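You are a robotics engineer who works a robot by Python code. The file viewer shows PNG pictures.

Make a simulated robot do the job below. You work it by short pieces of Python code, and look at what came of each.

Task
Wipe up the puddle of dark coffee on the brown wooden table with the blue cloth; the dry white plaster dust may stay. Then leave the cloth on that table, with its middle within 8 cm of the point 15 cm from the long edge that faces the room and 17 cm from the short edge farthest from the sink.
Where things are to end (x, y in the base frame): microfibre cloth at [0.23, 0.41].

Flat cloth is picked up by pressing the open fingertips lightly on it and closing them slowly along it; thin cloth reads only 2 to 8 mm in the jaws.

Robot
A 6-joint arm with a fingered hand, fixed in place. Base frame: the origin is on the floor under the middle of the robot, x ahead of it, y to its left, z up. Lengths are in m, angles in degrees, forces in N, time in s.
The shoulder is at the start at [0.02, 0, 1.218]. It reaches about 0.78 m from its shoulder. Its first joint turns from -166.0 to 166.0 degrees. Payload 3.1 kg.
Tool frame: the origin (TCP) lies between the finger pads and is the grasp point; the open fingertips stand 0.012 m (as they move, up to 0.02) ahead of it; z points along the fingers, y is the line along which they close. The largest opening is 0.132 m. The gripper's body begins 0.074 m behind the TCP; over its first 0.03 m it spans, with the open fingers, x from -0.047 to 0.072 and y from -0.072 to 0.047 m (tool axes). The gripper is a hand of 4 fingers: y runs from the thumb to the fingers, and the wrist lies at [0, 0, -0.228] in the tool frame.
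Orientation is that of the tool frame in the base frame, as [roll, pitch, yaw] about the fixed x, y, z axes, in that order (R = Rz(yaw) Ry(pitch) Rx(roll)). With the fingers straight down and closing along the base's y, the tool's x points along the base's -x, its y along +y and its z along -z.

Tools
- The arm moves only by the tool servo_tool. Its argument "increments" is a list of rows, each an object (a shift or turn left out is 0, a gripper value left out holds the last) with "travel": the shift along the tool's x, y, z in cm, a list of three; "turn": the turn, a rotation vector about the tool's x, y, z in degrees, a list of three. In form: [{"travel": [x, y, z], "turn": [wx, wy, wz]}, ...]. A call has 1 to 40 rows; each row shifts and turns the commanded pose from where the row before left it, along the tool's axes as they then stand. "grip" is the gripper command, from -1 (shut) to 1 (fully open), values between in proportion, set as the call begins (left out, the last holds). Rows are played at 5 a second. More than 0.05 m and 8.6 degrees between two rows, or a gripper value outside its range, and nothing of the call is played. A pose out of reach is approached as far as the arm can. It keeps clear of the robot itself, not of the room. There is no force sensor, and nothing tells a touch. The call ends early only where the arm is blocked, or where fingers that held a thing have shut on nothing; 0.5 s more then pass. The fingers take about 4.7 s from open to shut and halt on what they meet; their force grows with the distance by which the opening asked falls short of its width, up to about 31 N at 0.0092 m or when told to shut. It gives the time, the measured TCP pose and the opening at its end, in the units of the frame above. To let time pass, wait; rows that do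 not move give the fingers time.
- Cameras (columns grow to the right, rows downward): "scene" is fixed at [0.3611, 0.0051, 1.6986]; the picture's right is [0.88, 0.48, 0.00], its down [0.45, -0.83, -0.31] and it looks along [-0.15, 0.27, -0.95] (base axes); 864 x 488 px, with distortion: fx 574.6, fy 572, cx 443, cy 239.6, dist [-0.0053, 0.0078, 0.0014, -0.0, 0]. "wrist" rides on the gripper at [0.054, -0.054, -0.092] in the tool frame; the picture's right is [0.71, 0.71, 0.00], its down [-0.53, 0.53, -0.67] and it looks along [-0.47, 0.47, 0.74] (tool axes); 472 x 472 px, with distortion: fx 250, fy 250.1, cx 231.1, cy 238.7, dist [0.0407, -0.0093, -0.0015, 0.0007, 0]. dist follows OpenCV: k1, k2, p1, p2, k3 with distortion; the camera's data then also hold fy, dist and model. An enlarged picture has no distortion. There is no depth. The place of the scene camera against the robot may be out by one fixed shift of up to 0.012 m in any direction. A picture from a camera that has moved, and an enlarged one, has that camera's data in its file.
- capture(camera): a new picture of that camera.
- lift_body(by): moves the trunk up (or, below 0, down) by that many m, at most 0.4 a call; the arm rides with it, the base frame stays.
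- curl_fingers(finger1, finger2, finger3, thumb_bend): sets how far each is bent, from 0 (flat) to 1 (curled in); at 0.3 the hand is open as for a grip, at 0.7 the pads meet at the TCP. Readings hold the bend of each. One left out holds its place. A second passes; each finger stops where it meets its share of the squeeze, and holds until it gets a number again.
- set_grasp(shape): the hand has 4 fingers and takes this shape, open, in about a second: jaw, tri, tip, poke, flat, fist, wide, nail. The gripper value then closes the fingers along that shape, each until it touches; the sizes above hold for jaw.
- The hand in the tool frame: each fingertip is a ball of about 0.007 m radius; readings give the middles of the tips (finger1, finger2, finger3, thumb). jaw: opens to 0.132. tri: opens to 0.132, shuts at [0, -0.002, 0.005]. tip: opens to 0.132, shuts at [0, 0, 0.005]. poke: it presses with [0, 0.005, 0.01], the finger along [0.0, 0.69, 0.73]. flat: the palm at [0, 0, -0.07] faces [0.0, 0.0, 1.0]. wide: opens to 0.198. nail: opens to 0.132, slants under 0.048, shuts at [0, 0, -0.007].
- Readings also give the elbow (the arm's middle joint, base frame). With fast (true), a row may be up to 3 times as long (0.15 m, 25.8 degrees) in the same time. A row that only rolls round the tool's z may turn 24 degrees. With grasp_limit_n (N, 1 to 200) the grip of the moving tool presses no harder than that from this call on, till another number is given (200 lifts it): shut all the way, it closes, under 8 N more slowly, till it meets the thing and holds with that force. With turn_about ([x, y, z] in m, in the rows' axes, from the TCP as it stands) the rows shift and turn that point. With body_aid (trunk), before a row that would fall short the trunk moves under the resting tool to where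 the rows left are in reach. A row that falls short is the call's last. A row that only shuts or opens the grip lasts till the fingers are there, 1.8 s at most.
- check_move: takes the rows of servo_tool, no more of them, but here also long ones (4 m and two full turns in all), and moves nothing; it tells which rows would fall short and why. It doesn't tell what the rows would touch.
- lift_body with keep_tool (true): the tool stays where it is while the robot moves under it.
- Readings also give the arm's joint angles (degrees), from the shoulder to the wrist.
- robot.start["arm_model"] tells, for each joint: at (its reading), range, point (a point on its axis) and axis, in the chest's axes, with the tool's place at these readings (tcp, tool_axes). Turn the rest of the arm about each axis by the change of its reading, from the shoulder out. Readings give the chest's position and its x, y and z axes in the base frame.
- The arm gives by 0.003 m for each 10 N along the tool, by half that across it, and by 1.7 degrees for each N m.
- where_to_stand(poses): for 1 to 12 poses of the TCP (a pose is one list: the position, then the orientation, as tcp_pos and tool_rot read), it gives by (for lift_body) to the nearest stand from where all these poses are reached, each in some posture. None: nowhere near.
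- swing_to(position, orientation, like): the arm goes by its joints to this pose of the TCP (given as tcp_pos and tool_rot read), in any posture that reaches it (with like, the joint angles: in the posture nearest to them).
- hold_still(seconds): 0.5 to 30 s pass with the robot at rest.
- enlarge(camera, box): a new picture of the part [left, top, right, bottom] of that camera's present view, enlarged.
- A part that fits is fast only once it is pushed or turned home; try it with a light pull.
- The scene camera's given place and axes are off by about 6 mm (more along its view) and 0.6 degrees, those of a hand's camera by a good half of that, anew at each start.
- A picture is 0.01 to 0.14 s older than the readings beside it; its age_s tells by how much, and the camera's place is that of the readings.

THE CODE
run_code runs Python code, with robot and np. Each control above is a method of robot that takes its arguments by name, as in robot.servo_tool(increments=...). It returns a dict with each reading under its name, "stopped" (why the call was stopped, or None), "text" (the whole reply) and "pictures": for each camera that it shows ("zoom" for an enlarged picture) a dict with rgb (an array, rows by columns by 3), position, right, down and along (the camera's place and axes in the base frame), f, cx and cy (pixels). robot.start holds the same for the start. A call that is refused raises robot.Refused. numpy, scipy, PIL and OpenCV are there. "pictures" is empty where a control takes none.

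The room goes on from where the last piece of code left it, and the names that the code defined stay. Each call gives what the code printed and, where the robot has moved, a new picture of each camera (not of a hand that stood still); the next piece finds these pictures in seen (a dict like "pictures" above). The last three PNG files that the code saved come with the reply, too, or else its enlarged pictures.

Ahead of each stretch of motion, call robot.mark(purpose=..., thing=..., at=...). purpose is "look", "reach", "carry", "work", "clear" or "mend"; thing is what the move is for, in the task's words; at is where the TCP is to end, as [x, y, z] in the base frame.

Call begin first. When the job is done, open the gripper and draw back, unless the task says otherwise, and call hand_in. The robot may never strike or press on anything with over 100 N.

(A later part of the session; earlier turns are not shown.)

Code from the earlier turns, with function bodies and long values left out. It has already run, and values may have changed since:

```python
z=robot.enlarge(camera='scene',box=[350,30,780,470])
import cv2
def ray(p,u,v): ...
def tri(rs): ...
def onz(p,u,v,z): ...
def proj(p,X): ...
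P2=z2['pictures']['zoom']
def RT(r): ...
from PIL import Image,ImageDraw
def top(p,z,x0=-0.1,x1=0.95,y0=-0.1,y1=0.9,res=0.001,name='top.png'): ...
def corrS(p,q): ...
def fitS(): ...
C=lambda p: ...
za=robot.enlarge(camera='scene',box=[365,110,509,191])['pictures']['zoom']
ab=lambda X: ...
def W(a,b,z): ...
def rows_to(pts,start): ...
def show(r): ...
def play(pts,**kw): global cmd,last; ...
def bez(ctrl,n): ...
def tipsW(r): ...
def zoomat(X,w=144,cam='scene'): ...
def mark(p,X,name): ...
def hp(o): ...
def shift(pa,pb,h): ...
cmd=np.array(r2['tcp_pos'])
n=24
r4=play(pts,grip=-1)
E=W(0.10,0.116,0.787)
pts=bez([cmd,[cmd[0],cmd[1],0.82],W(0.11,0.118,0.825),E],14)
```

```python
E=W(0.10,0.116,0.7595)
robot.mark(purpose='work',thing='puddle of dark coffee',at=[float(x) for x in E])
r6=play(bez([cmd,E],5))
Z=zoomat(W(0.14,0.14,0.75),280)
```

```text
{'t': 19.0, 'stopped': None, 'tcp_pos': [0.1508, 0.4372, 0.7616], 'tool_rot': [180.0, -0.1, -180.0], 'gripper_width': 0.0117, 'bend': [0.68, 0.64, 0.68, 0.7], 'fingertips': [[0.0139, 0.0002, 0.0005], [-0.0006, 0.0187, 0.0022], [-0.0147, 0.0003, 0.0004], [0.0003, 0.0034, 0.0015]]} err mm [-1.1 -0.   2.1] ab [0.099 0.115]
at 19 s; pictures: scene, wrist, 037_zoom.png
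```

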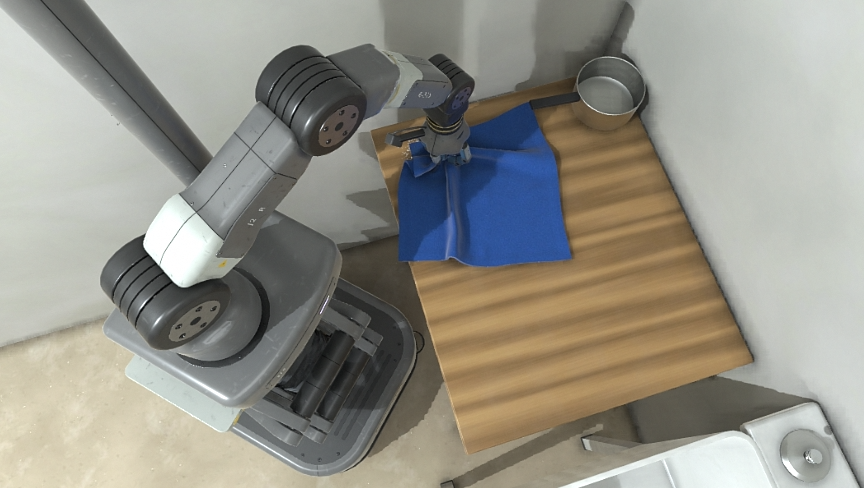

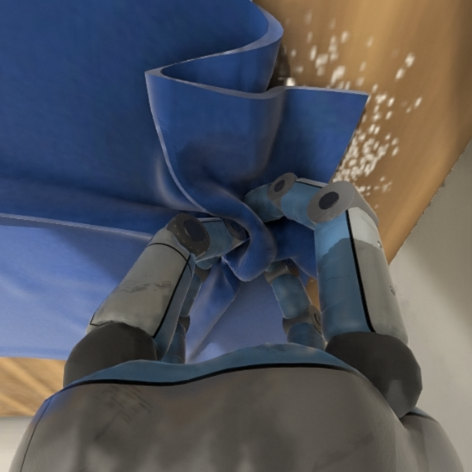

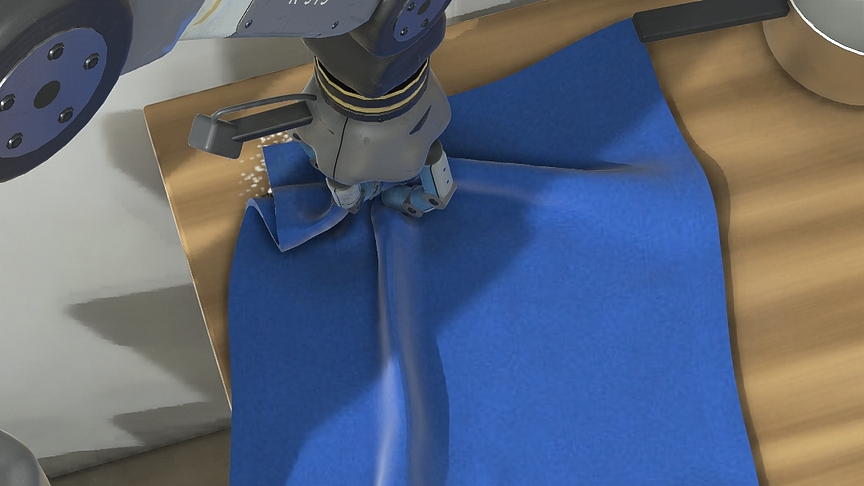

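```python
zw=0.7595
pts=[]
N=36
for i in range(1,N+1):
    a=np.interp(i,[0,3,9,N],[0.10,0.085,0.088,0.16]);b=0.117+0.036*np.sin(2*np.pi*i/12)
    pts.append(W(a,b,zw))
for a,b in[(0.172,0.128),(0.187,0.133),(0.2,0.135),(0.207,0.135)]:pts.append(W(a,b,zw))
robot.mark(purpose='work',thing='puddle of dark coffee',at=[float(x) for x in pts[-1]])
ck=robot.check_move(increments=rows_to(pts,cmd))['text'];print(ck)
if ck.startswith('every'): r7=play(pts)
Z=zoomat(W(0.14,0.14,0.75),280)
```

```text
every row is in reach
fingertips at the last pose, as now bent (base frame): [[0.226, 0.374, 0.757], [0.24, 0.393, 0.756], [0.255, 0.374, 0.757], [0.24, 0.378, 0.756]]
{'t': 27.5, 'stopped': None, 'tcp_pos': [0.2389, 0.3752, 0.7622], 'tool_rot': [179.9, -0.1, -180.0], 'gripper_width': 0.0117, 'bend': [0.68, 0.64, 0.68, 0.7], 'fingertips': [[0.0139, 0.0002, 0.0005], [-0.0006, 0.0187, 0.0022], [-0.0147, 0.0003, 0.0004], [0.0003, 0.0034, 0.0015]]} err mm [-2.1  0.3  2.7] ab [0.205 0.134]
at 27 s; pictures: scene, wrist, 041_zoom.png
```

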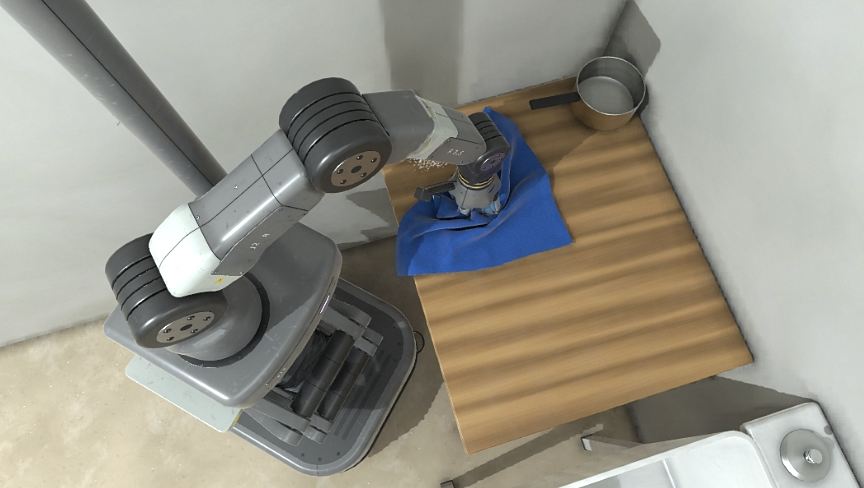

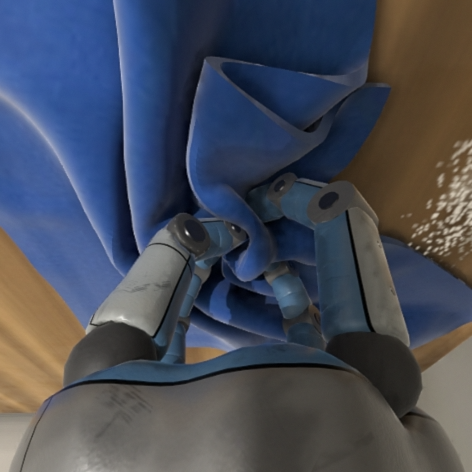

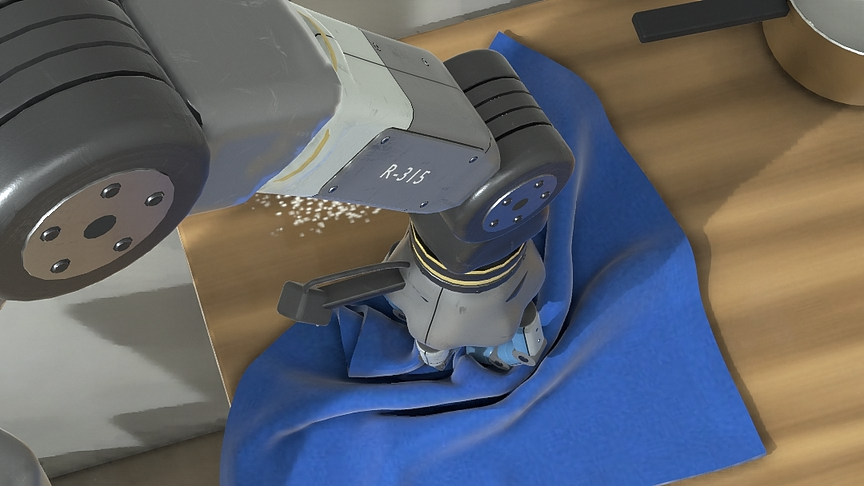

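```python
za2=robot.enlarge(camera='scene',box=[365,110,509,191])['pictures']['zoom']
zw2=robot.enlarge(camera='wrist',box=[222,60,472,310])['pictures']['zoom']
pud=np.array([onz(C(P2),u,v,0.749) for u,v in[(362,270),(380,305),(400,330),(450,324),(510,322),(545,295),(553,240),(540,205),(495,190),(440,200),(395,228)]])
print(np.array([ab(p) for p in pud]).round(3))
def tv(p):
    o=top(p,0.749,0.0,0.28,0.30,0.56,0.0005,None)
    for X in pud: cv2.circle(o,(int(X[0]/0.0005),int((0.56-X[1])/0.0005)),2,(255,0,0),-1)
    return o
Image.fromarray(np.hstack([tv(C(za)),tv(C(za2)),tv(zw2)])).save('cmp.png')
Image.fromarray(zw2['rgb']).save('w.png')
S=robot.capture(camera='scene')['pictures']['scene'];top(C(S),0.75,-0.05,0.6,0.1,0.75,0.0008,'top.png')
```

```text
[[0.102 0.073]
 [0.121 0.076]
 [0.135 0.081]
 [0.139 0.103]
 [0.146 0.129]
 [0.138 0.148]
 [0.112 0.16 ]
 [0.094 0.16 ]
 [0.081 0.143]
 [0.078 0.117]
 [0.086 0.093]]
at 27 s; pictures: cmp.png, w.png, top.png
```

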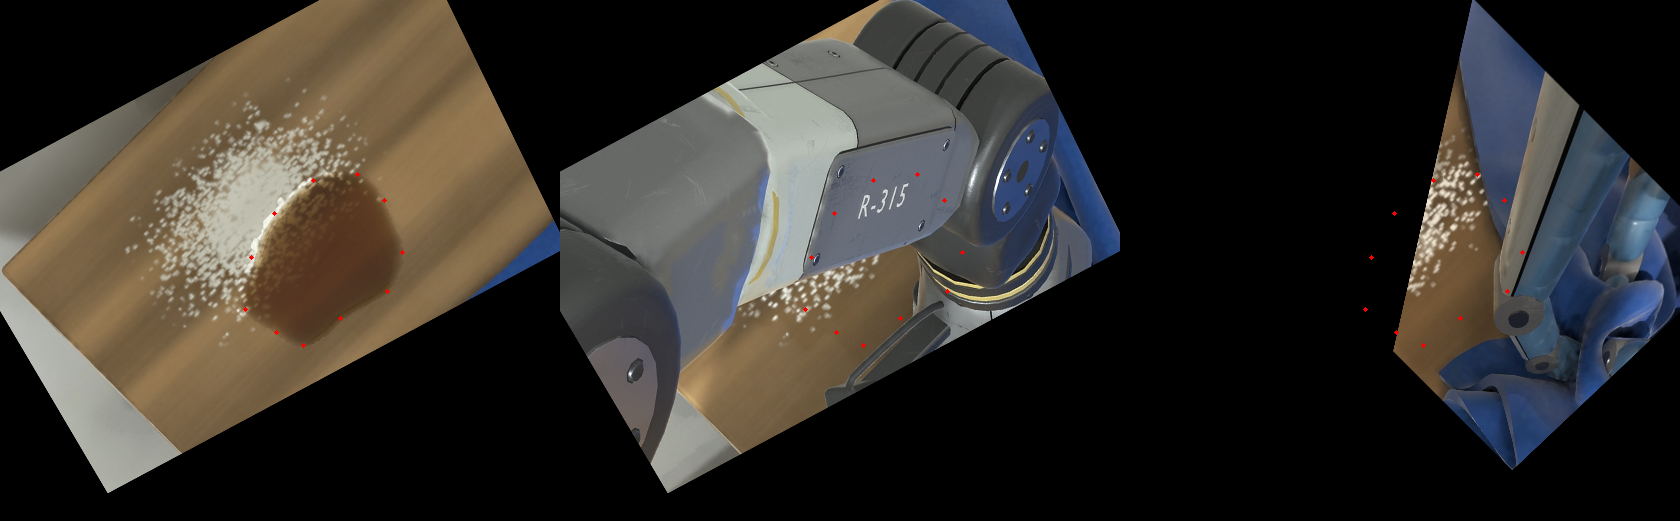

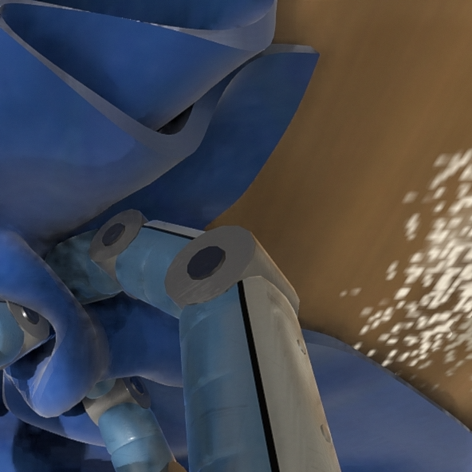

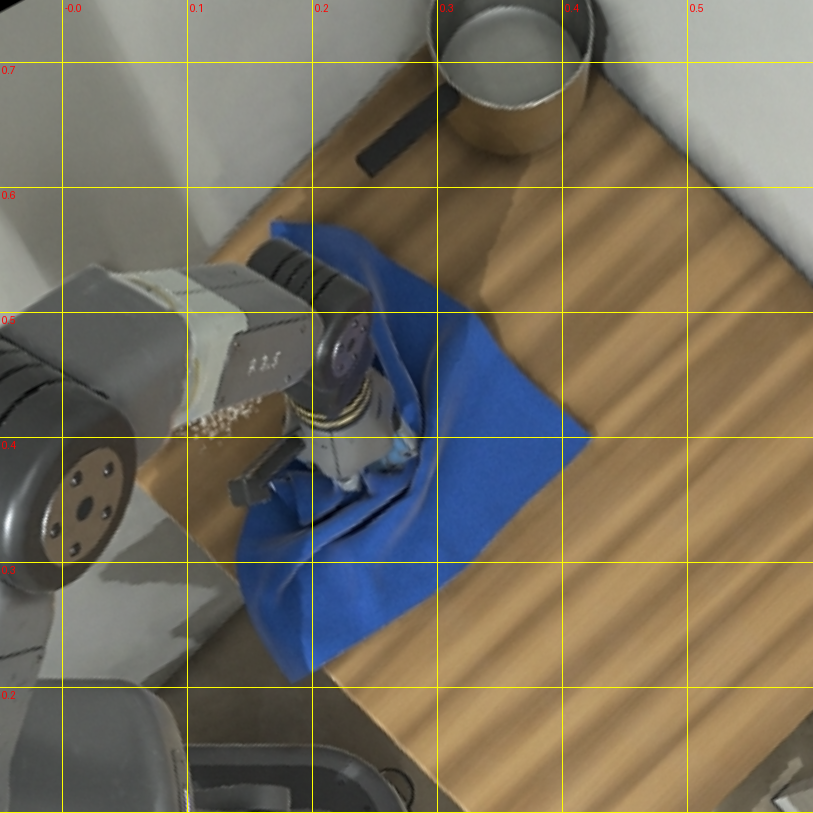

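```python
zs=[robot.enlarge(camera='wrist',box=[332,80,472,220])['pictures']['zoom'],robot.enlarge(camera='wrist',box=[372,180,472,280])['pictures']['zoom'],robot.enlarge(camera='wrist',box=[342,0,472,130])['pictures']['zoom']]
def st(im,c,g=4):
    return np.clip((im.astype(float)-c)*g+128,0,255).astype(np.uint8)
c=np.median(zs[0]['rgb'][100:250,200:330].reshape(-1,3),0);print(c)
Image.fromarray(np.vstack([np.hstack([q['rgb'] for q in zs]),np.hstack([st(q['rgb'],c) for q in zs])])).save('w.png')
a0=za['rgb'][250:486,100:560].astype(float);a1=za2['rgb'][250:486,100:560].astype(float)
c=np.median(a1[120:170,120:300].reshape(-1,3),0)
rat=cv2.GaussianBlur(a1,(0,0),2)/(cv2.GaussianBlur(a0,(0,0),2)+1)
o=np.vstack([np.hstack([st(a0,c,3),st(a1,c,3)]),np.hstack([a1.astype(np.uint8),st(rat,0.9,400)])])
Image.fromarray(cv2.resize(o,None,fx=1.6,fy=1.6)).save('cmp.png')
```

```text
[92. 70. 45.]
at 27 s; pictures: w.png, cmp.png
```

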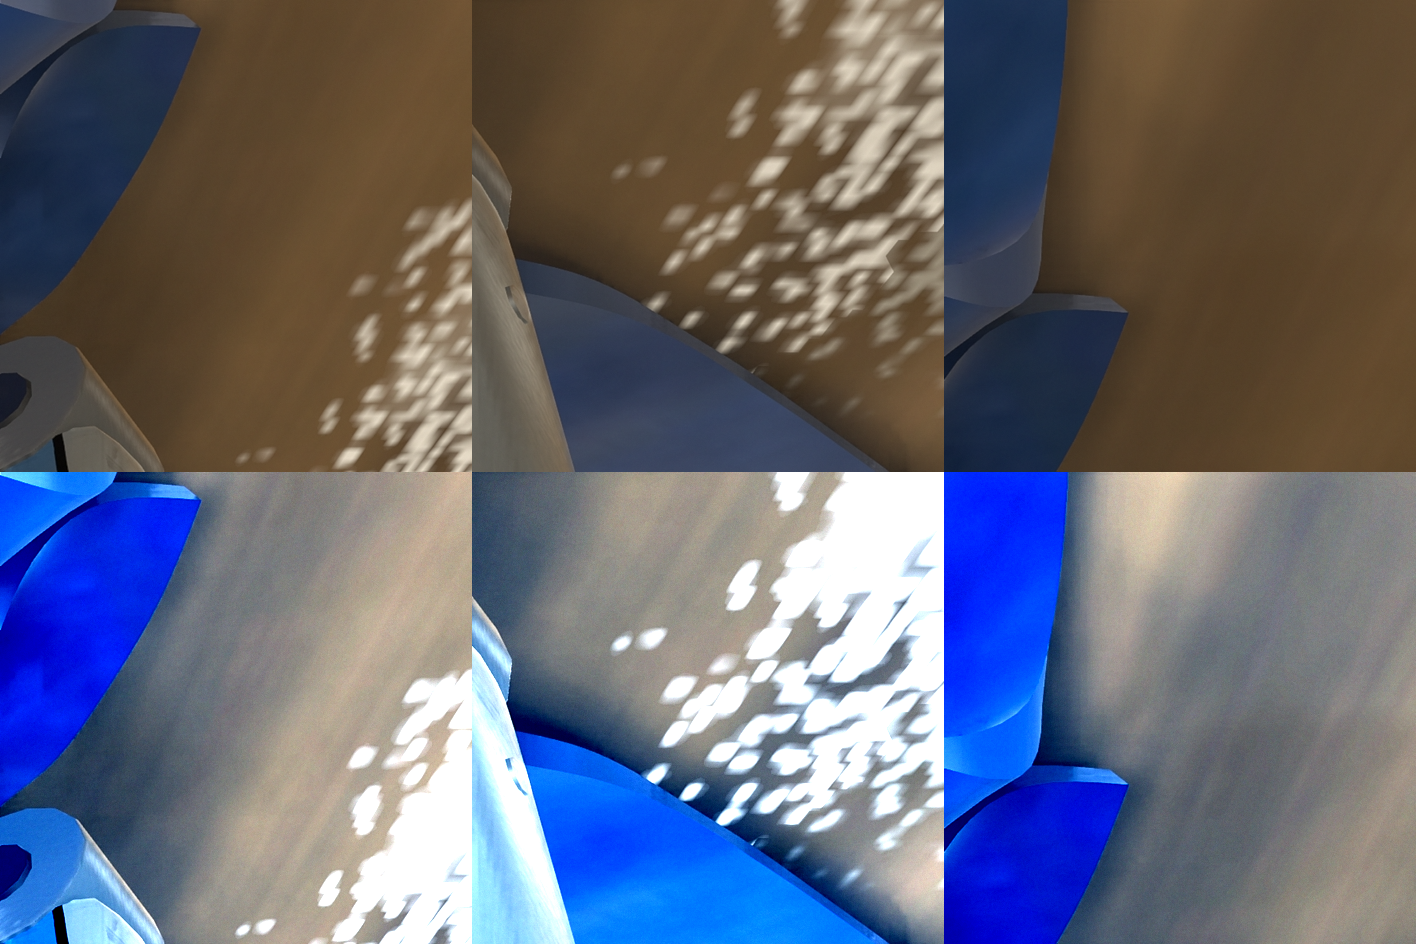

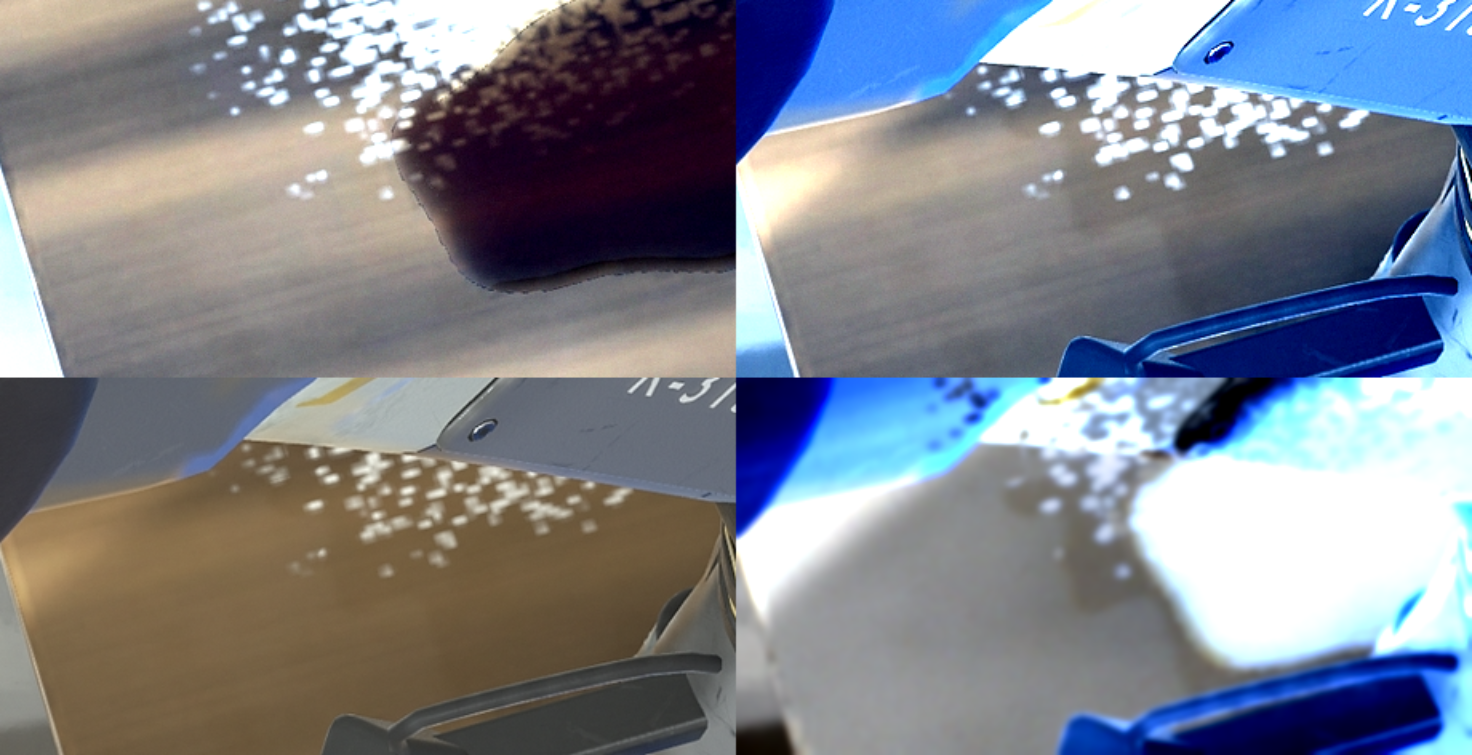

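```python
def avg(cam,box,n=4): return np.mean([robot.enlarge(camera=cam,box=box)['pictures']['zoom']['rgb'].astype(float) for _ in range(n)],0)
def patch(x,y,r=7): 
    x=int(x/1.6);y=int(y/1.6);return a1[y-r:y+r,x-r:x+r].mean((0,1))/a0[y-r:y+r,x-r:x+r].mean((0,1)),a1[y-r:y+r,x-r:x+r].mean((0,1)).round(1),a0[y-r:y+r,x-r:x+r].mean((0,1)).round(1)
for n,xy in dict(film=(355,210),film2=(350,180),out=(315,225),out2=(365,255),film3=(455,295),out3=(420,295),inpud=(520,230),inpud2=(600,200)).items(): print(n,*[np.round(v,3) for v in patch(*xy,5)])
ch=cv2.GaussianBlur(a1,(0,0),2);q1=ch[...,2]/ch[...,0]
ch=cv2.GaussianBlur(a0,(0,0),2);q0=ch[...,2]/ch[...,0]
o=np.vstack([st(q1,np.median(q1[120:170,120:300]),1500),st(q1/q0,1,1000),st(rat[...,0],0.9,800)])
Image.fromarray(cv2.resize(o,None,fx=1.6,fy=1.6)).save('cmp.png')
```

```text
film [0.838 0.828 0.821] [116.1  93.8  63.8] [138.5 113.2  77.8]
film2 [0.84  0.831 0.819] [116.9  95.1  64.2] [139.2 114.5  78.4]
out [0.879 0.885 0.889] [121.4  99.7  70.3] [138.1 112.6  79.1]
out2 [0.877 0.887 0.9  ] [116.6  95.1  66.4] [132.9 107.2  73.8]
film3 [0.852 0.847 0.834] [97.5 78.5 53.1] [114.4  92.8  63.7]
out3 [0.893 0.894 0.907] [104.3  85.6  60.4] [116.8  95.8  66.6]
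inpud [1.289 1.591 1.685] [105.5  85.7  58.1] [81.8 53.9 34.5]
inpud2 [1.269 1.609 1.746] [108.2  87.9  59.2] [85.3 54.6 33.9]
at 27 s; pictures: cmp.png
```

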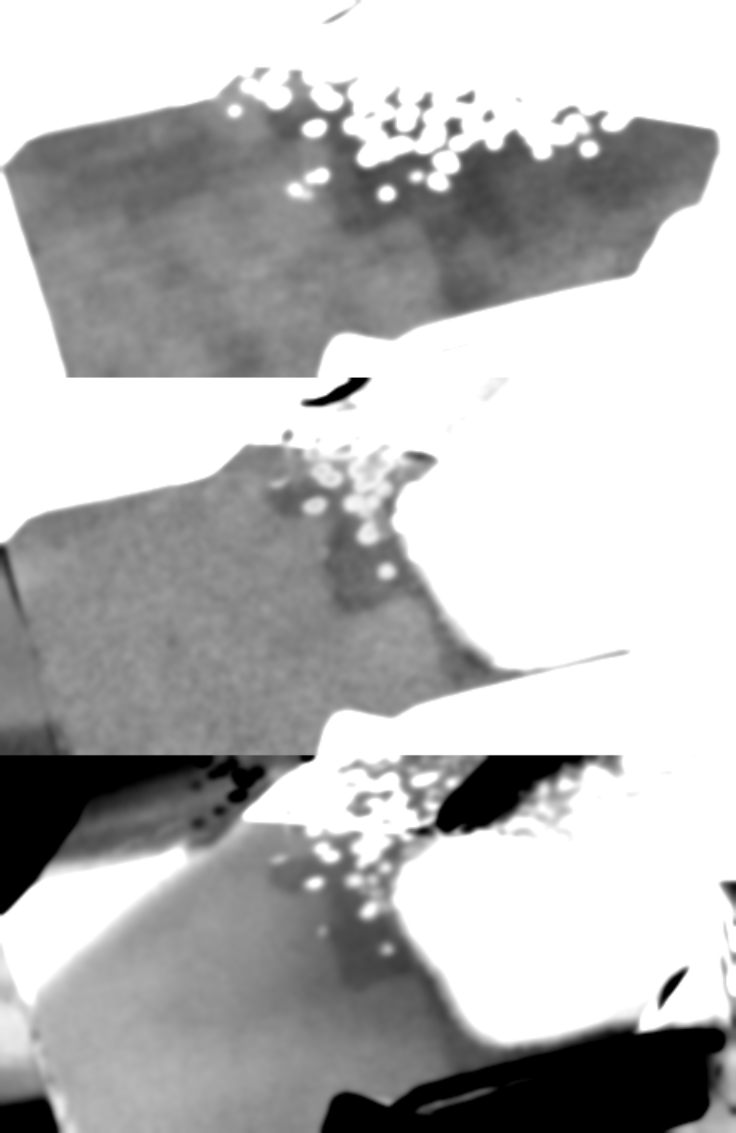

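```python
q=robot.enlarge(camera='wrist',box=[424,205,472,253])['pictures']['zoom']
print(ab(onz(zs[1],890-472,258,0.749)),ab(onz(zs[1],470,235,0.749)),ab(onz(zs[1],470,330,0.749)))
q2=robot.enlarge(camera='wrist',box=[190,160,350,320])['pictures']['zoom']
```

```text
[0.08270695 0.14588198] [0.07889518 0.14241455] [0.06930468 0.15754751]
at 27 s; pictures: 049_zoom.png, 050_zoom.png
```

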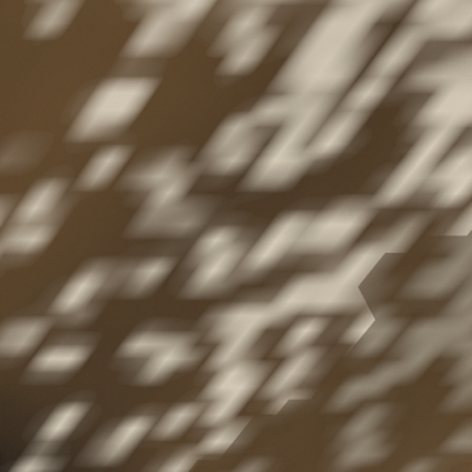

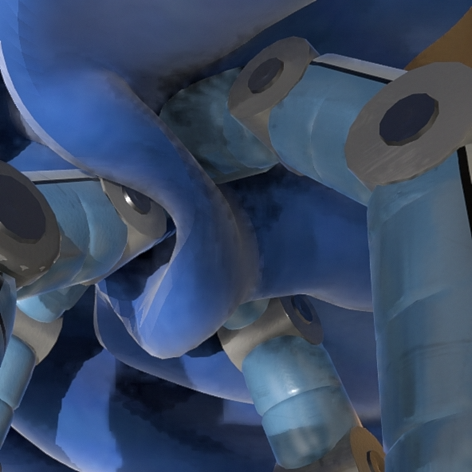

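```python
from scipy.interpolate import PchipInterpolator as PI
ki=[0,5,11,17,23,29,36]
fb=PI(ki,[0.135,0.152,0.078,0.152,0.07,0.15,0.09])
fa=PI([0,5,11,17,23,29,36],[0.207,0.165,0.128,0.105,0.086,0.062,0.05])
fz=PI([0,23,27,36],[zw,zw,zw+0.011,zw+0.012])
pts=[W(float(fa(i)),float(fb(i)),float(fz(i))) for i in range(1,37)]
robot.mark(purpose='work',thing='puddle of dark coffee',at=[float(x) for x in pts[-1]])
ck=robot.check_move(increments=rows_to(pts,cmd))['text'];print(ck)
if ck.startswith('every'): r8=play(pts)
Z=zoomat(W(0.14,0.14,0.75),320)
```

```text
every row is in reach
fingertips at the last pose, as now bent (base frame): [[0.083, 0.453, 0.769], [0.097, 0.472, 0.768], [0.112, 0.453, 0.769], [0.097, 0.457, 0.768]]
{'t': 35.1, 'stopped': None, 'tcp_pos': [0.0967, 0.4528, 0.7692], 'tool_rot': [-179.9, -0.1, -180.0], 'gripper_width': 0.0115, 'bend': [0.68, 0.64, 0.68, 0.7], 'fingertips': [[0.0139, 0.0002, 0.0005], [-0.0006, 0.0187, 0.0022], [-0.0143, 0.0008, 0.0005], [0.0003, 0.0034, 0.0015]]} err mm [-1.5 -1.4 -2.3] ab [0.05  0.088]
at 35 s; pictures: scene, wrist, 053_zoom.png
```

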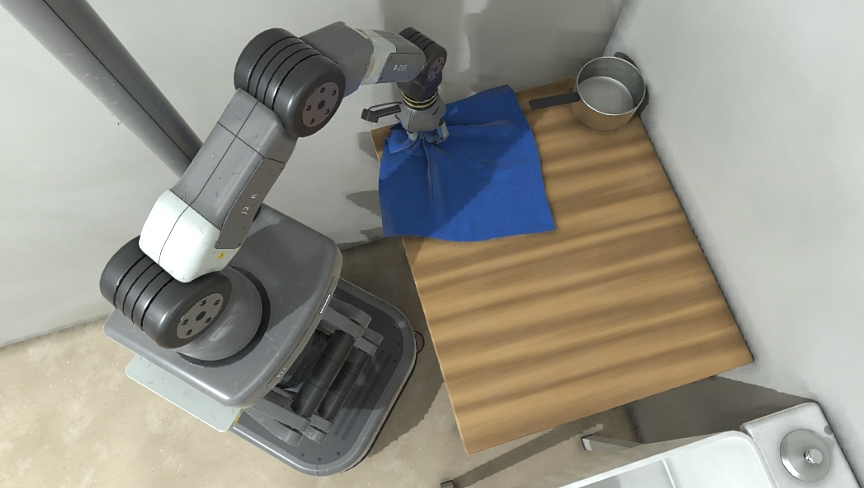

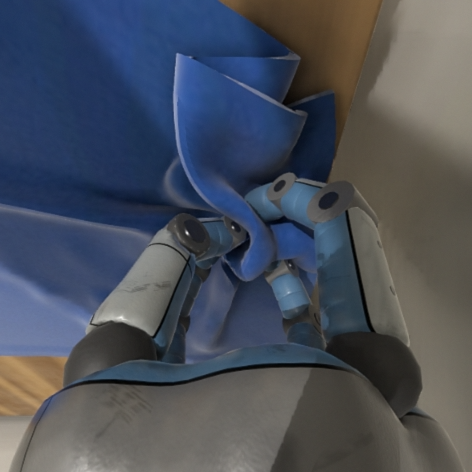

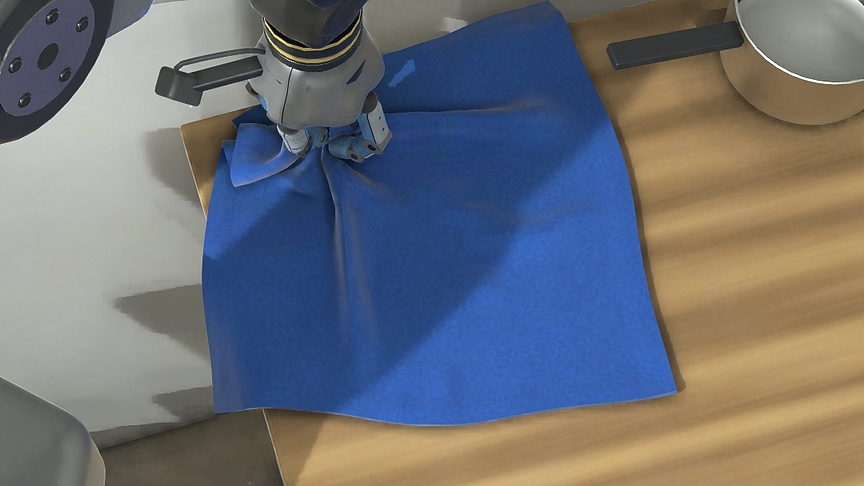

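```python
E=W(0.285,0.19,0.955)
robot.mark(purpose='carry',thing='blue cloth',at=[float(x) for x in E])
pts=bez([cmd,W(0.07,0.095,0.90),W(0.16,0.13,0.96),E],16)
ck=robot.check_move(increments=rows_to(pts,cmd))['text'];print(ck)
if ck.startswith('every'): r9=play(pts)
Z=zoomat(W(0.2,0.17,0.75),420)
za3=robot.enlarge(camera='scene',box=[365,110,509,191])['pictures']['zoom']
zc3=robot.enlarge(camera='wrist',box=[332,0,472,140])['pictures']['zoom']
```

```text
every row is in reach
fingertips at the last pose, as now bent (base frame): [[0.32, 0.358, 0.953], [0.334, 0.377, 0.952], [0.348, 0.358, 0.953], [0.334, 0.362, 0.952]]
{'t': 39.6, 'stopped': None, 'tcp_pos': [0.3331, 0.3585, 0.9524], 'tool_rot': [-179.9, -0.2, -180.0], 'gripper_width': 0.0115, 'bend': [0.68, 0.64, 0.68, 0.7], 'fingertips': [[0.0139, 0.0002, 0.0005], [-0.0006, 0.0187, 0.0022], [-0.0143, 0.0008, 0.0005], [0.0003, 0.0034, 0.0015]]} err mm [-1.9 -0.  -2.6] ab [0.284 0.189]
at 41 s; pictures: scene, wrist, 057_zoom.png, 058_zoom.png, 059_zoom.png
```

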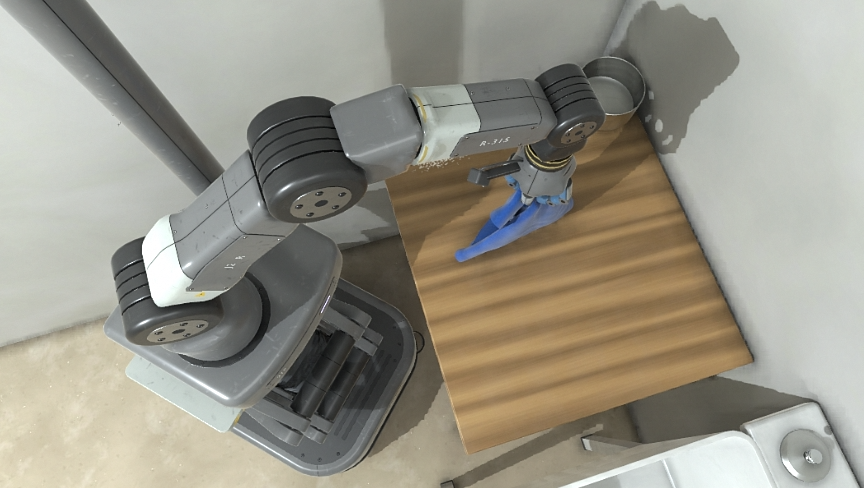

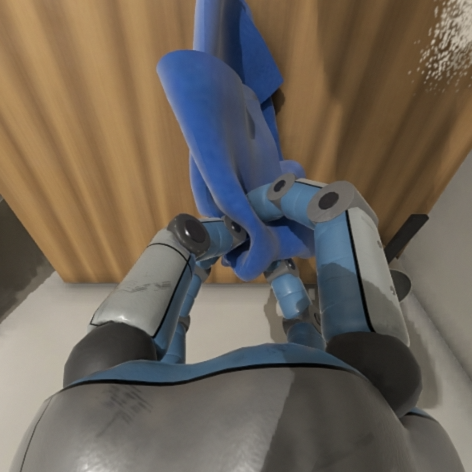

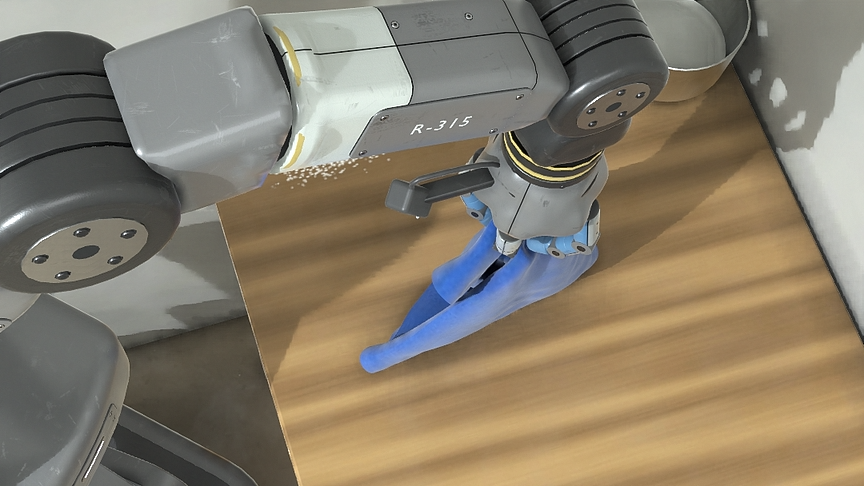

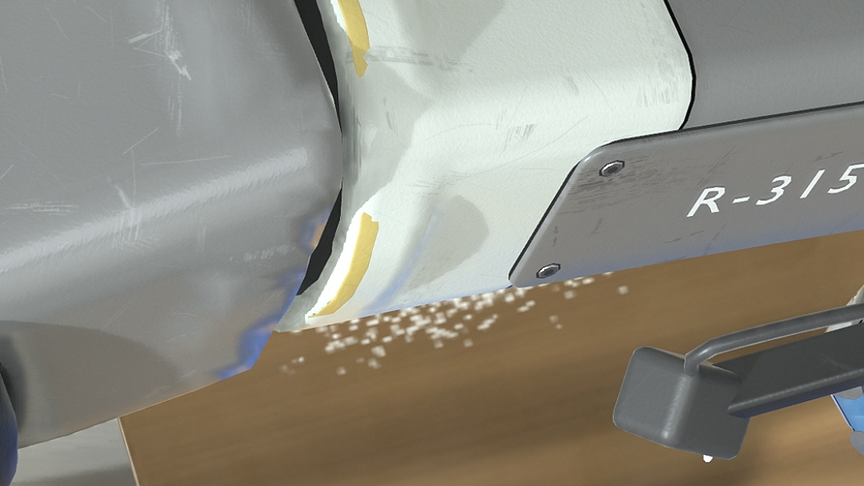

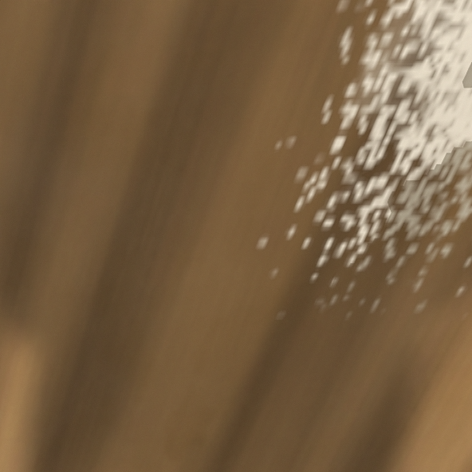

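```python
a1=za3['rgb'][250:486,100:560].astype(float)
for n,xy in dict(film=(355,210),film2=(350,180),out=(315,225),out2=(365,255),film3=(455,295),out3=(420,295),inpud=(520,230),inpud2=(600,200)).items(): print(n,*[np.round(v,3) for v in patch(*xy,5)])
g=lambda x:cv2.GaussianBlur(x.astype(float),(0,0),2)
rat=g(za3['rgb'])/(g(za['rgb'])+1);m=np.median(rat[400:470,200:350].reshape(-1,3),0)
Image.fromarray(np.vstack([st(rat,m,600)[220:],st(za3['rgb'],np.median(za3['rgb'][400:470,200:500].reshape(-1,3),0),4)[220:]])).save('cmp.png')
zf=robot.enlarge(camera='scene',box=[350,30,780,470])['pictures']['zoom']
rat=g(zf['rgb'])/(g(z['pictures']['zoom']['rgb'])+1)
Image.fromarray(cv2.resize(st(rat,m,500)[80:300,280:620],None,fx=3,fy=3)).save('cmp2.png')
Wn=robot.capture(camera='wrist')['pictures']['wrist'];zw3=robot.enlarge(camera='wrist',box=[272,0,472,200])['pictures']['zoom']
Image.fromarray(np.hstack([tv(zw3),tv(C(zf)),tv(C(za))])).save('w.png')
```

```text
film [0.908 0.909 0.916] [125.8 102.9  71.3] [138.5 113.2  77.8]
film2 [0.908 0.911 0.909] [126.4 104.3  71.3] [139.2 114.5  78.4]
out [0.926 0.929 0.938] [127.8 104.7  74.2] [138.1 112.6  79.1]
out2 [0.935 0.939 0.953] [124.3 100.7  70.4] [132.9 107.2  73.8]
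film3 [0.942 0.943 0.94 ] [107.7  87.5  59.9] [114.4  92.8  63.7]
out3 [0.95  0.949 0.964] [110.9  90.9  64.2] [116.8  95.8  66.6]
inpud [1.488 1.842 1.953] [121.7  99.3  67.3] [81.8 53.9 34.5]
inpud2 [1.479 1.879 2.056] [126.1 102.7  69.7] [85.3 54.6 33.9]
at 41 s; pictures: cmp.png, cmp2.png, w.png
```

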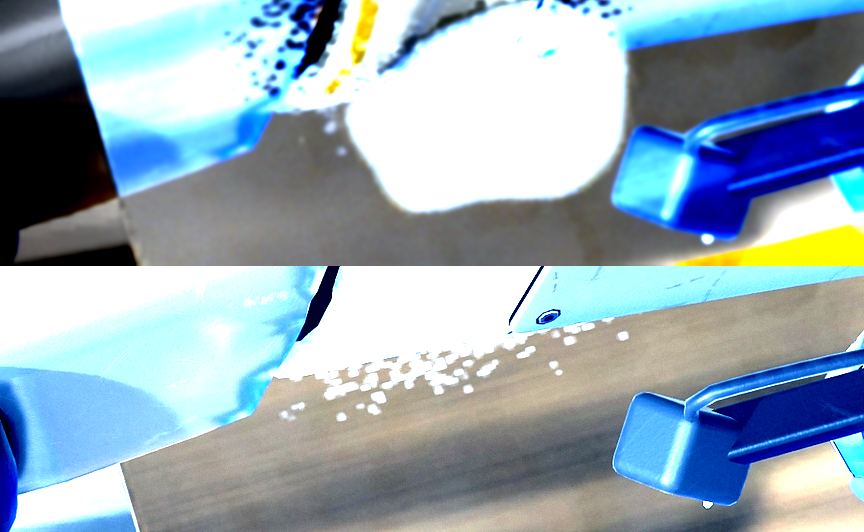

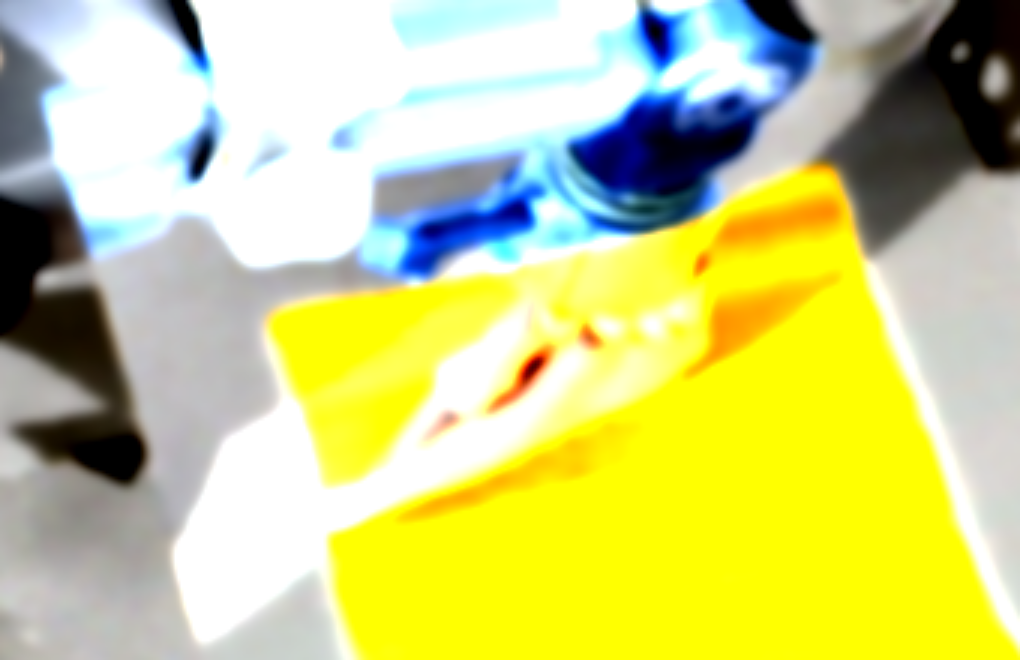

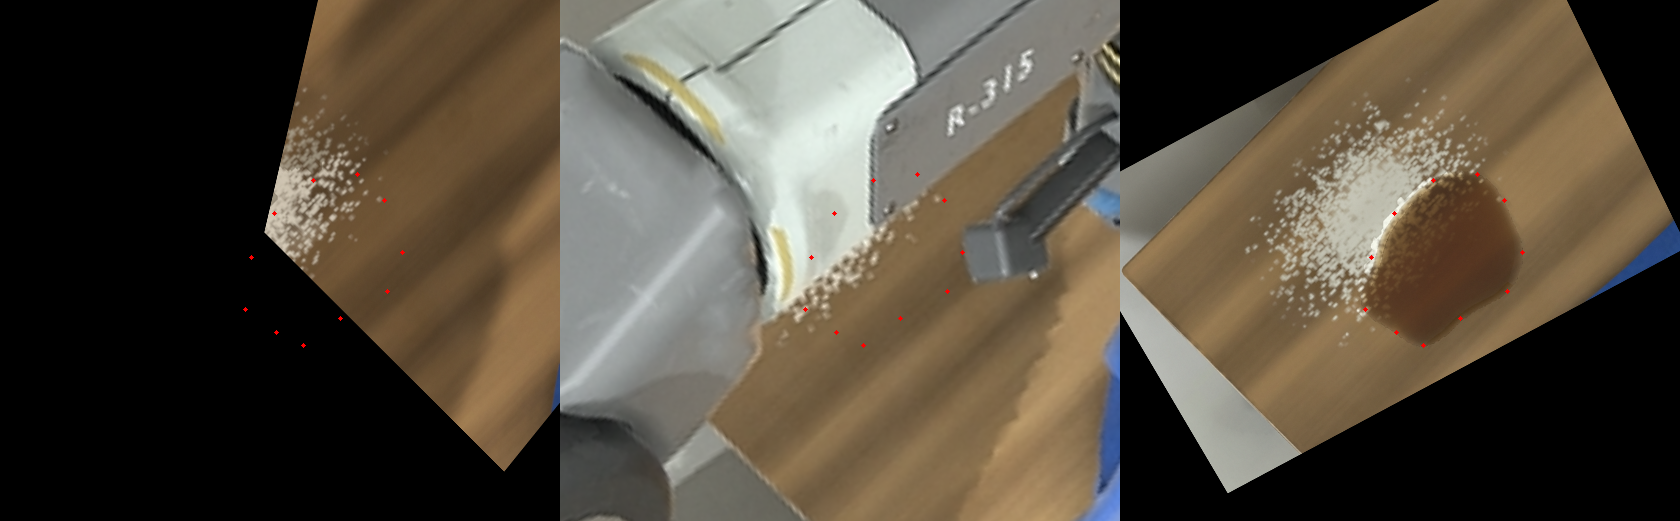

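```python
E=W(0.115,0.178,0.784)
robot.mark(purpose='carry',thing='blue cloth',at=[float(x) for x in E])
pts=bez([cmd,W(0.19,0.185,0.945),W(0.115,0.178,0.88),E],15)
ck=robot.check_move(increments=rows_to(pts,cmd))['text'];print(ck)
if ck.startswith('every'): r10=play(pts)
Z=zoomat(W(0.2,0.17,0.75),380)
S=robot.capture(camera='scene')['pictures']['scene']
Image.fromarray(Z['rgb']).save('z.png');top(C(S),0.755,-0.05,0.6,0.1,0.75,0.0008,'top.png')
```

```text
every row is in reach
fingertips at the last pose, as now bent (base frame): [[0.191, 0.47, 0.781], [0.205, 0.489, 0.78], [0.219, 0.47, 0.781], [0.205, 0.474, 0.78]]
{'t': 44.7, 'stopped': None, 'tcp_pos': [0.2055, 0.4698, 0.7827], 'tool_rot': [-179.9, -0.2, -180.0], 'gripper_width': 0.0115, 'bend': [0.68, 0.64, 0.68, 0.7], 'fingertips': [[0.0139, 0.0002, 0.0005], [-0.0006, 0.0187, 0.0022], [-0.0143, 0.0008, 0.0005], [0.0003, 0.0034, 0.0015]]} err mm [-0.9 -0.6 -1.3] ab [0.115 0.177]
at 45 s; pictures: scene, wrist, z.png, top.png
```

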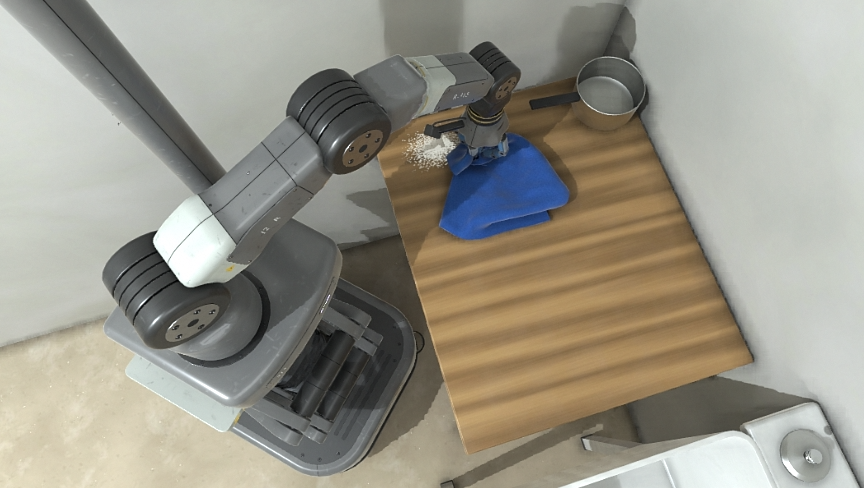

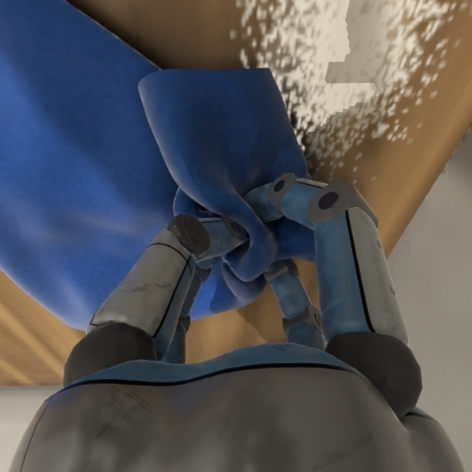

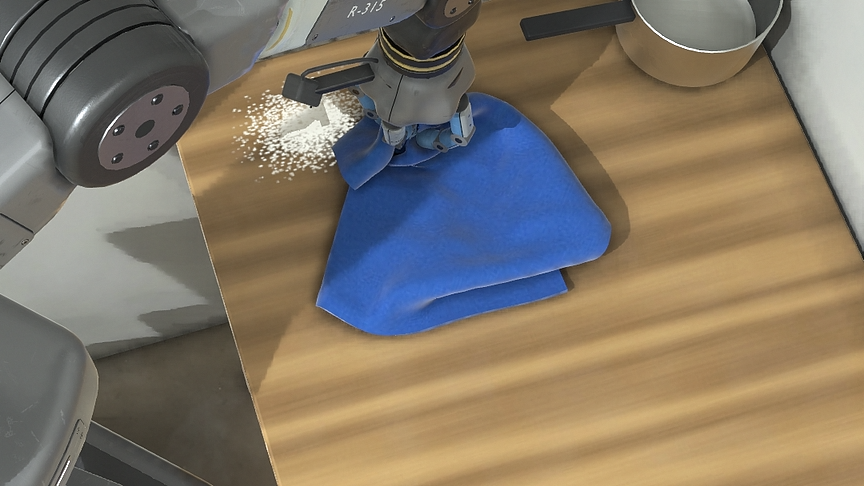

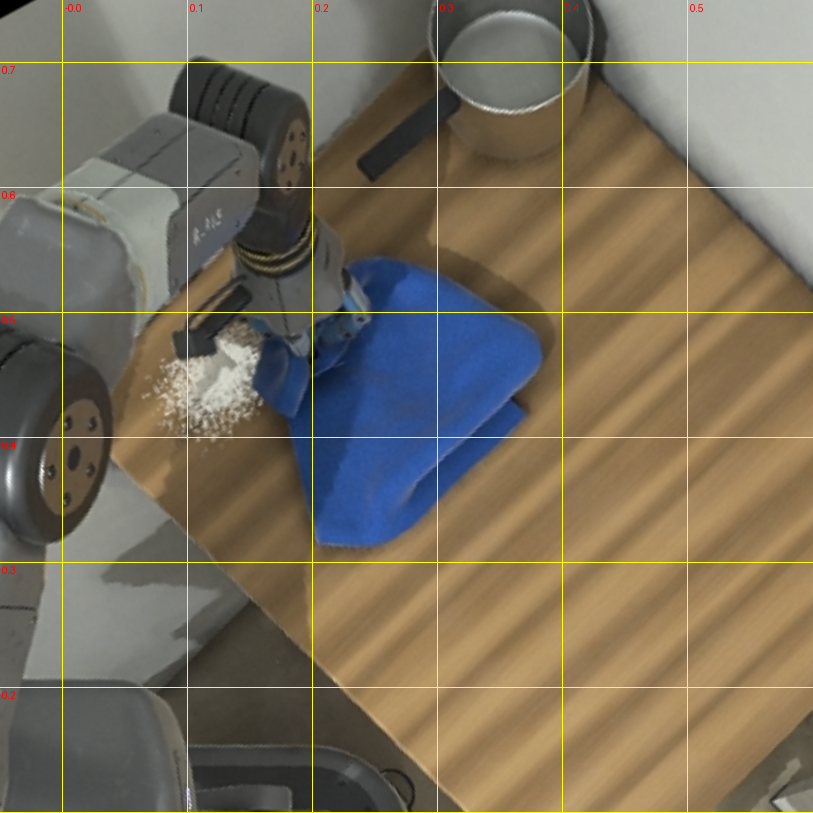

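```python
E=W(0.112,0.13,0.778)
robot.mark(purpose='carry',thing='blue cloth',at=[float(x) for x in E])
r11=play(bez([cmd,E],6))
def clothmid():
    S=robot.capture(camera='scene')['pictures']['scene']
    o=top(C(S),0.76,-0.05,0.6,0.1,0.75,0.0008,'top.png').astype(int)
    m=((o[...,2]>o[...,0]+45)&(o[...,2]>o[...,1]+25)).astype(np.uint8)
    n,l,stt,ce=cv2.connectedComponentsWithStats(m);k=1+np.argmax(stt[1:,4])
    c=np.array([-0.05+ce[k,0]*0.0008,0.75-ce[k,1]*0.0008]);print('mid',c,'off',np.linalg.norm(c-[0.23,0.41]))
clothmid()
```

```text
{'t': 46.5, 'stopped': None, 'tcp_pos': [0.1675, 0.4388, 0.7778], 'tool_rot': [-179.9, -0.1, -180.0], 'gripper_width': 0.0114, 'bend': [0.68, 0.64, 0.68, 0.7], 'fingertips': [[0.0139, 0.0002, 0.0005], [-0.0006, 0.0187, 0.0022], [-0.0143, 0.0008, 0.0005], [0.0003, 0.0034, 0.0015]]} err mm [-2.8  0.2 -0.2] ab [0.11  0.128]
mid [0.2655291  0.41631419] off 0.036085809394450594
at 46 s; pictures: scene, wrist, top.png
```

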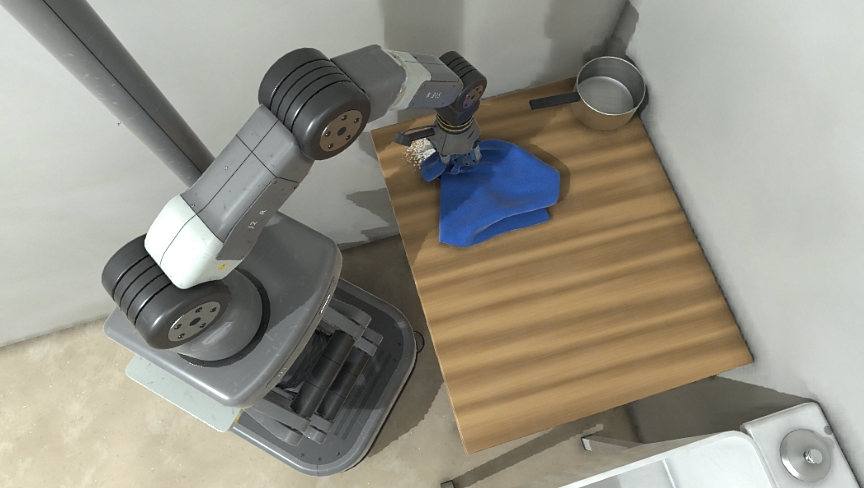

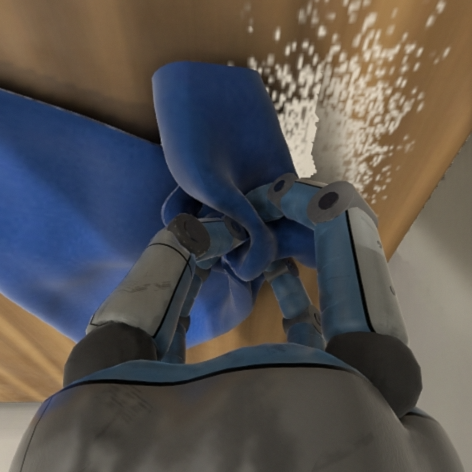

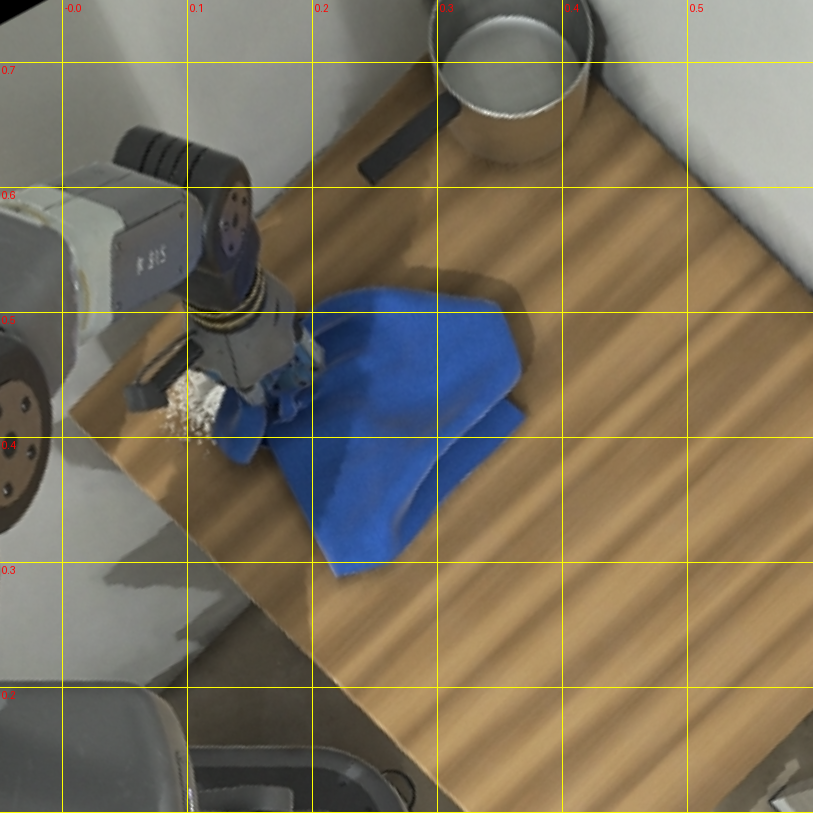

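```python
E=W(0.075,0.04,0.93)
robot.mark(purpose='clear',thing='blue cloth',at=[float(x) for x in E])
p0=[cmd+[0,0,0.001*i] for i in range(1,9)]
pts=p0+list(bez([p0[-1],[cmd[0],cmd[1],0.88],[cmd[0],cmd[1],0.92],E],16))
ck=robot.check_move(increments=rows_to(pts,cmd))['text'];print(ck)
if ck.startswith('every'): r12=play(pts,grip=1)
Z=zoomat(W(0.17,0.2,0.75),340);Image.fromarray(Z['rgb']).save('z.png')
clothmid()
```

```text
every row is in reach
fingertips at the last pose, as now bent (base frame): [[0.065, 0.401, 0.928], [0.079, 0.42, 0.927], [0.093, 0.401, 0.928], [0.079, 0.405, 0.927]]
{'t': 52.7, 'stopped': None, 'tcp_pos': [0.0788, 0.4005, 0.9291], 'tool_rot': [-179.9, -0.1, -180.0], 'gripper_width': 0.1315, 'bend': [0.3, 0.3, 0.3, 0.3], 'fingertips': [[0.0725, -0.0005, 0.0048], [0.0006, 0.0727, 0.0047], [-0.0722, -0.0001, 0.0055], [-0.0001, -0.0727, 0.0048]]} err mm [-1.7 -0.7 -0.9] ab [0.074 0.038]
mid [0.2407549  0.40186747] off 0.01348354128346579
at 53 s; pictures: scene, wrist, z.png, top.png
```

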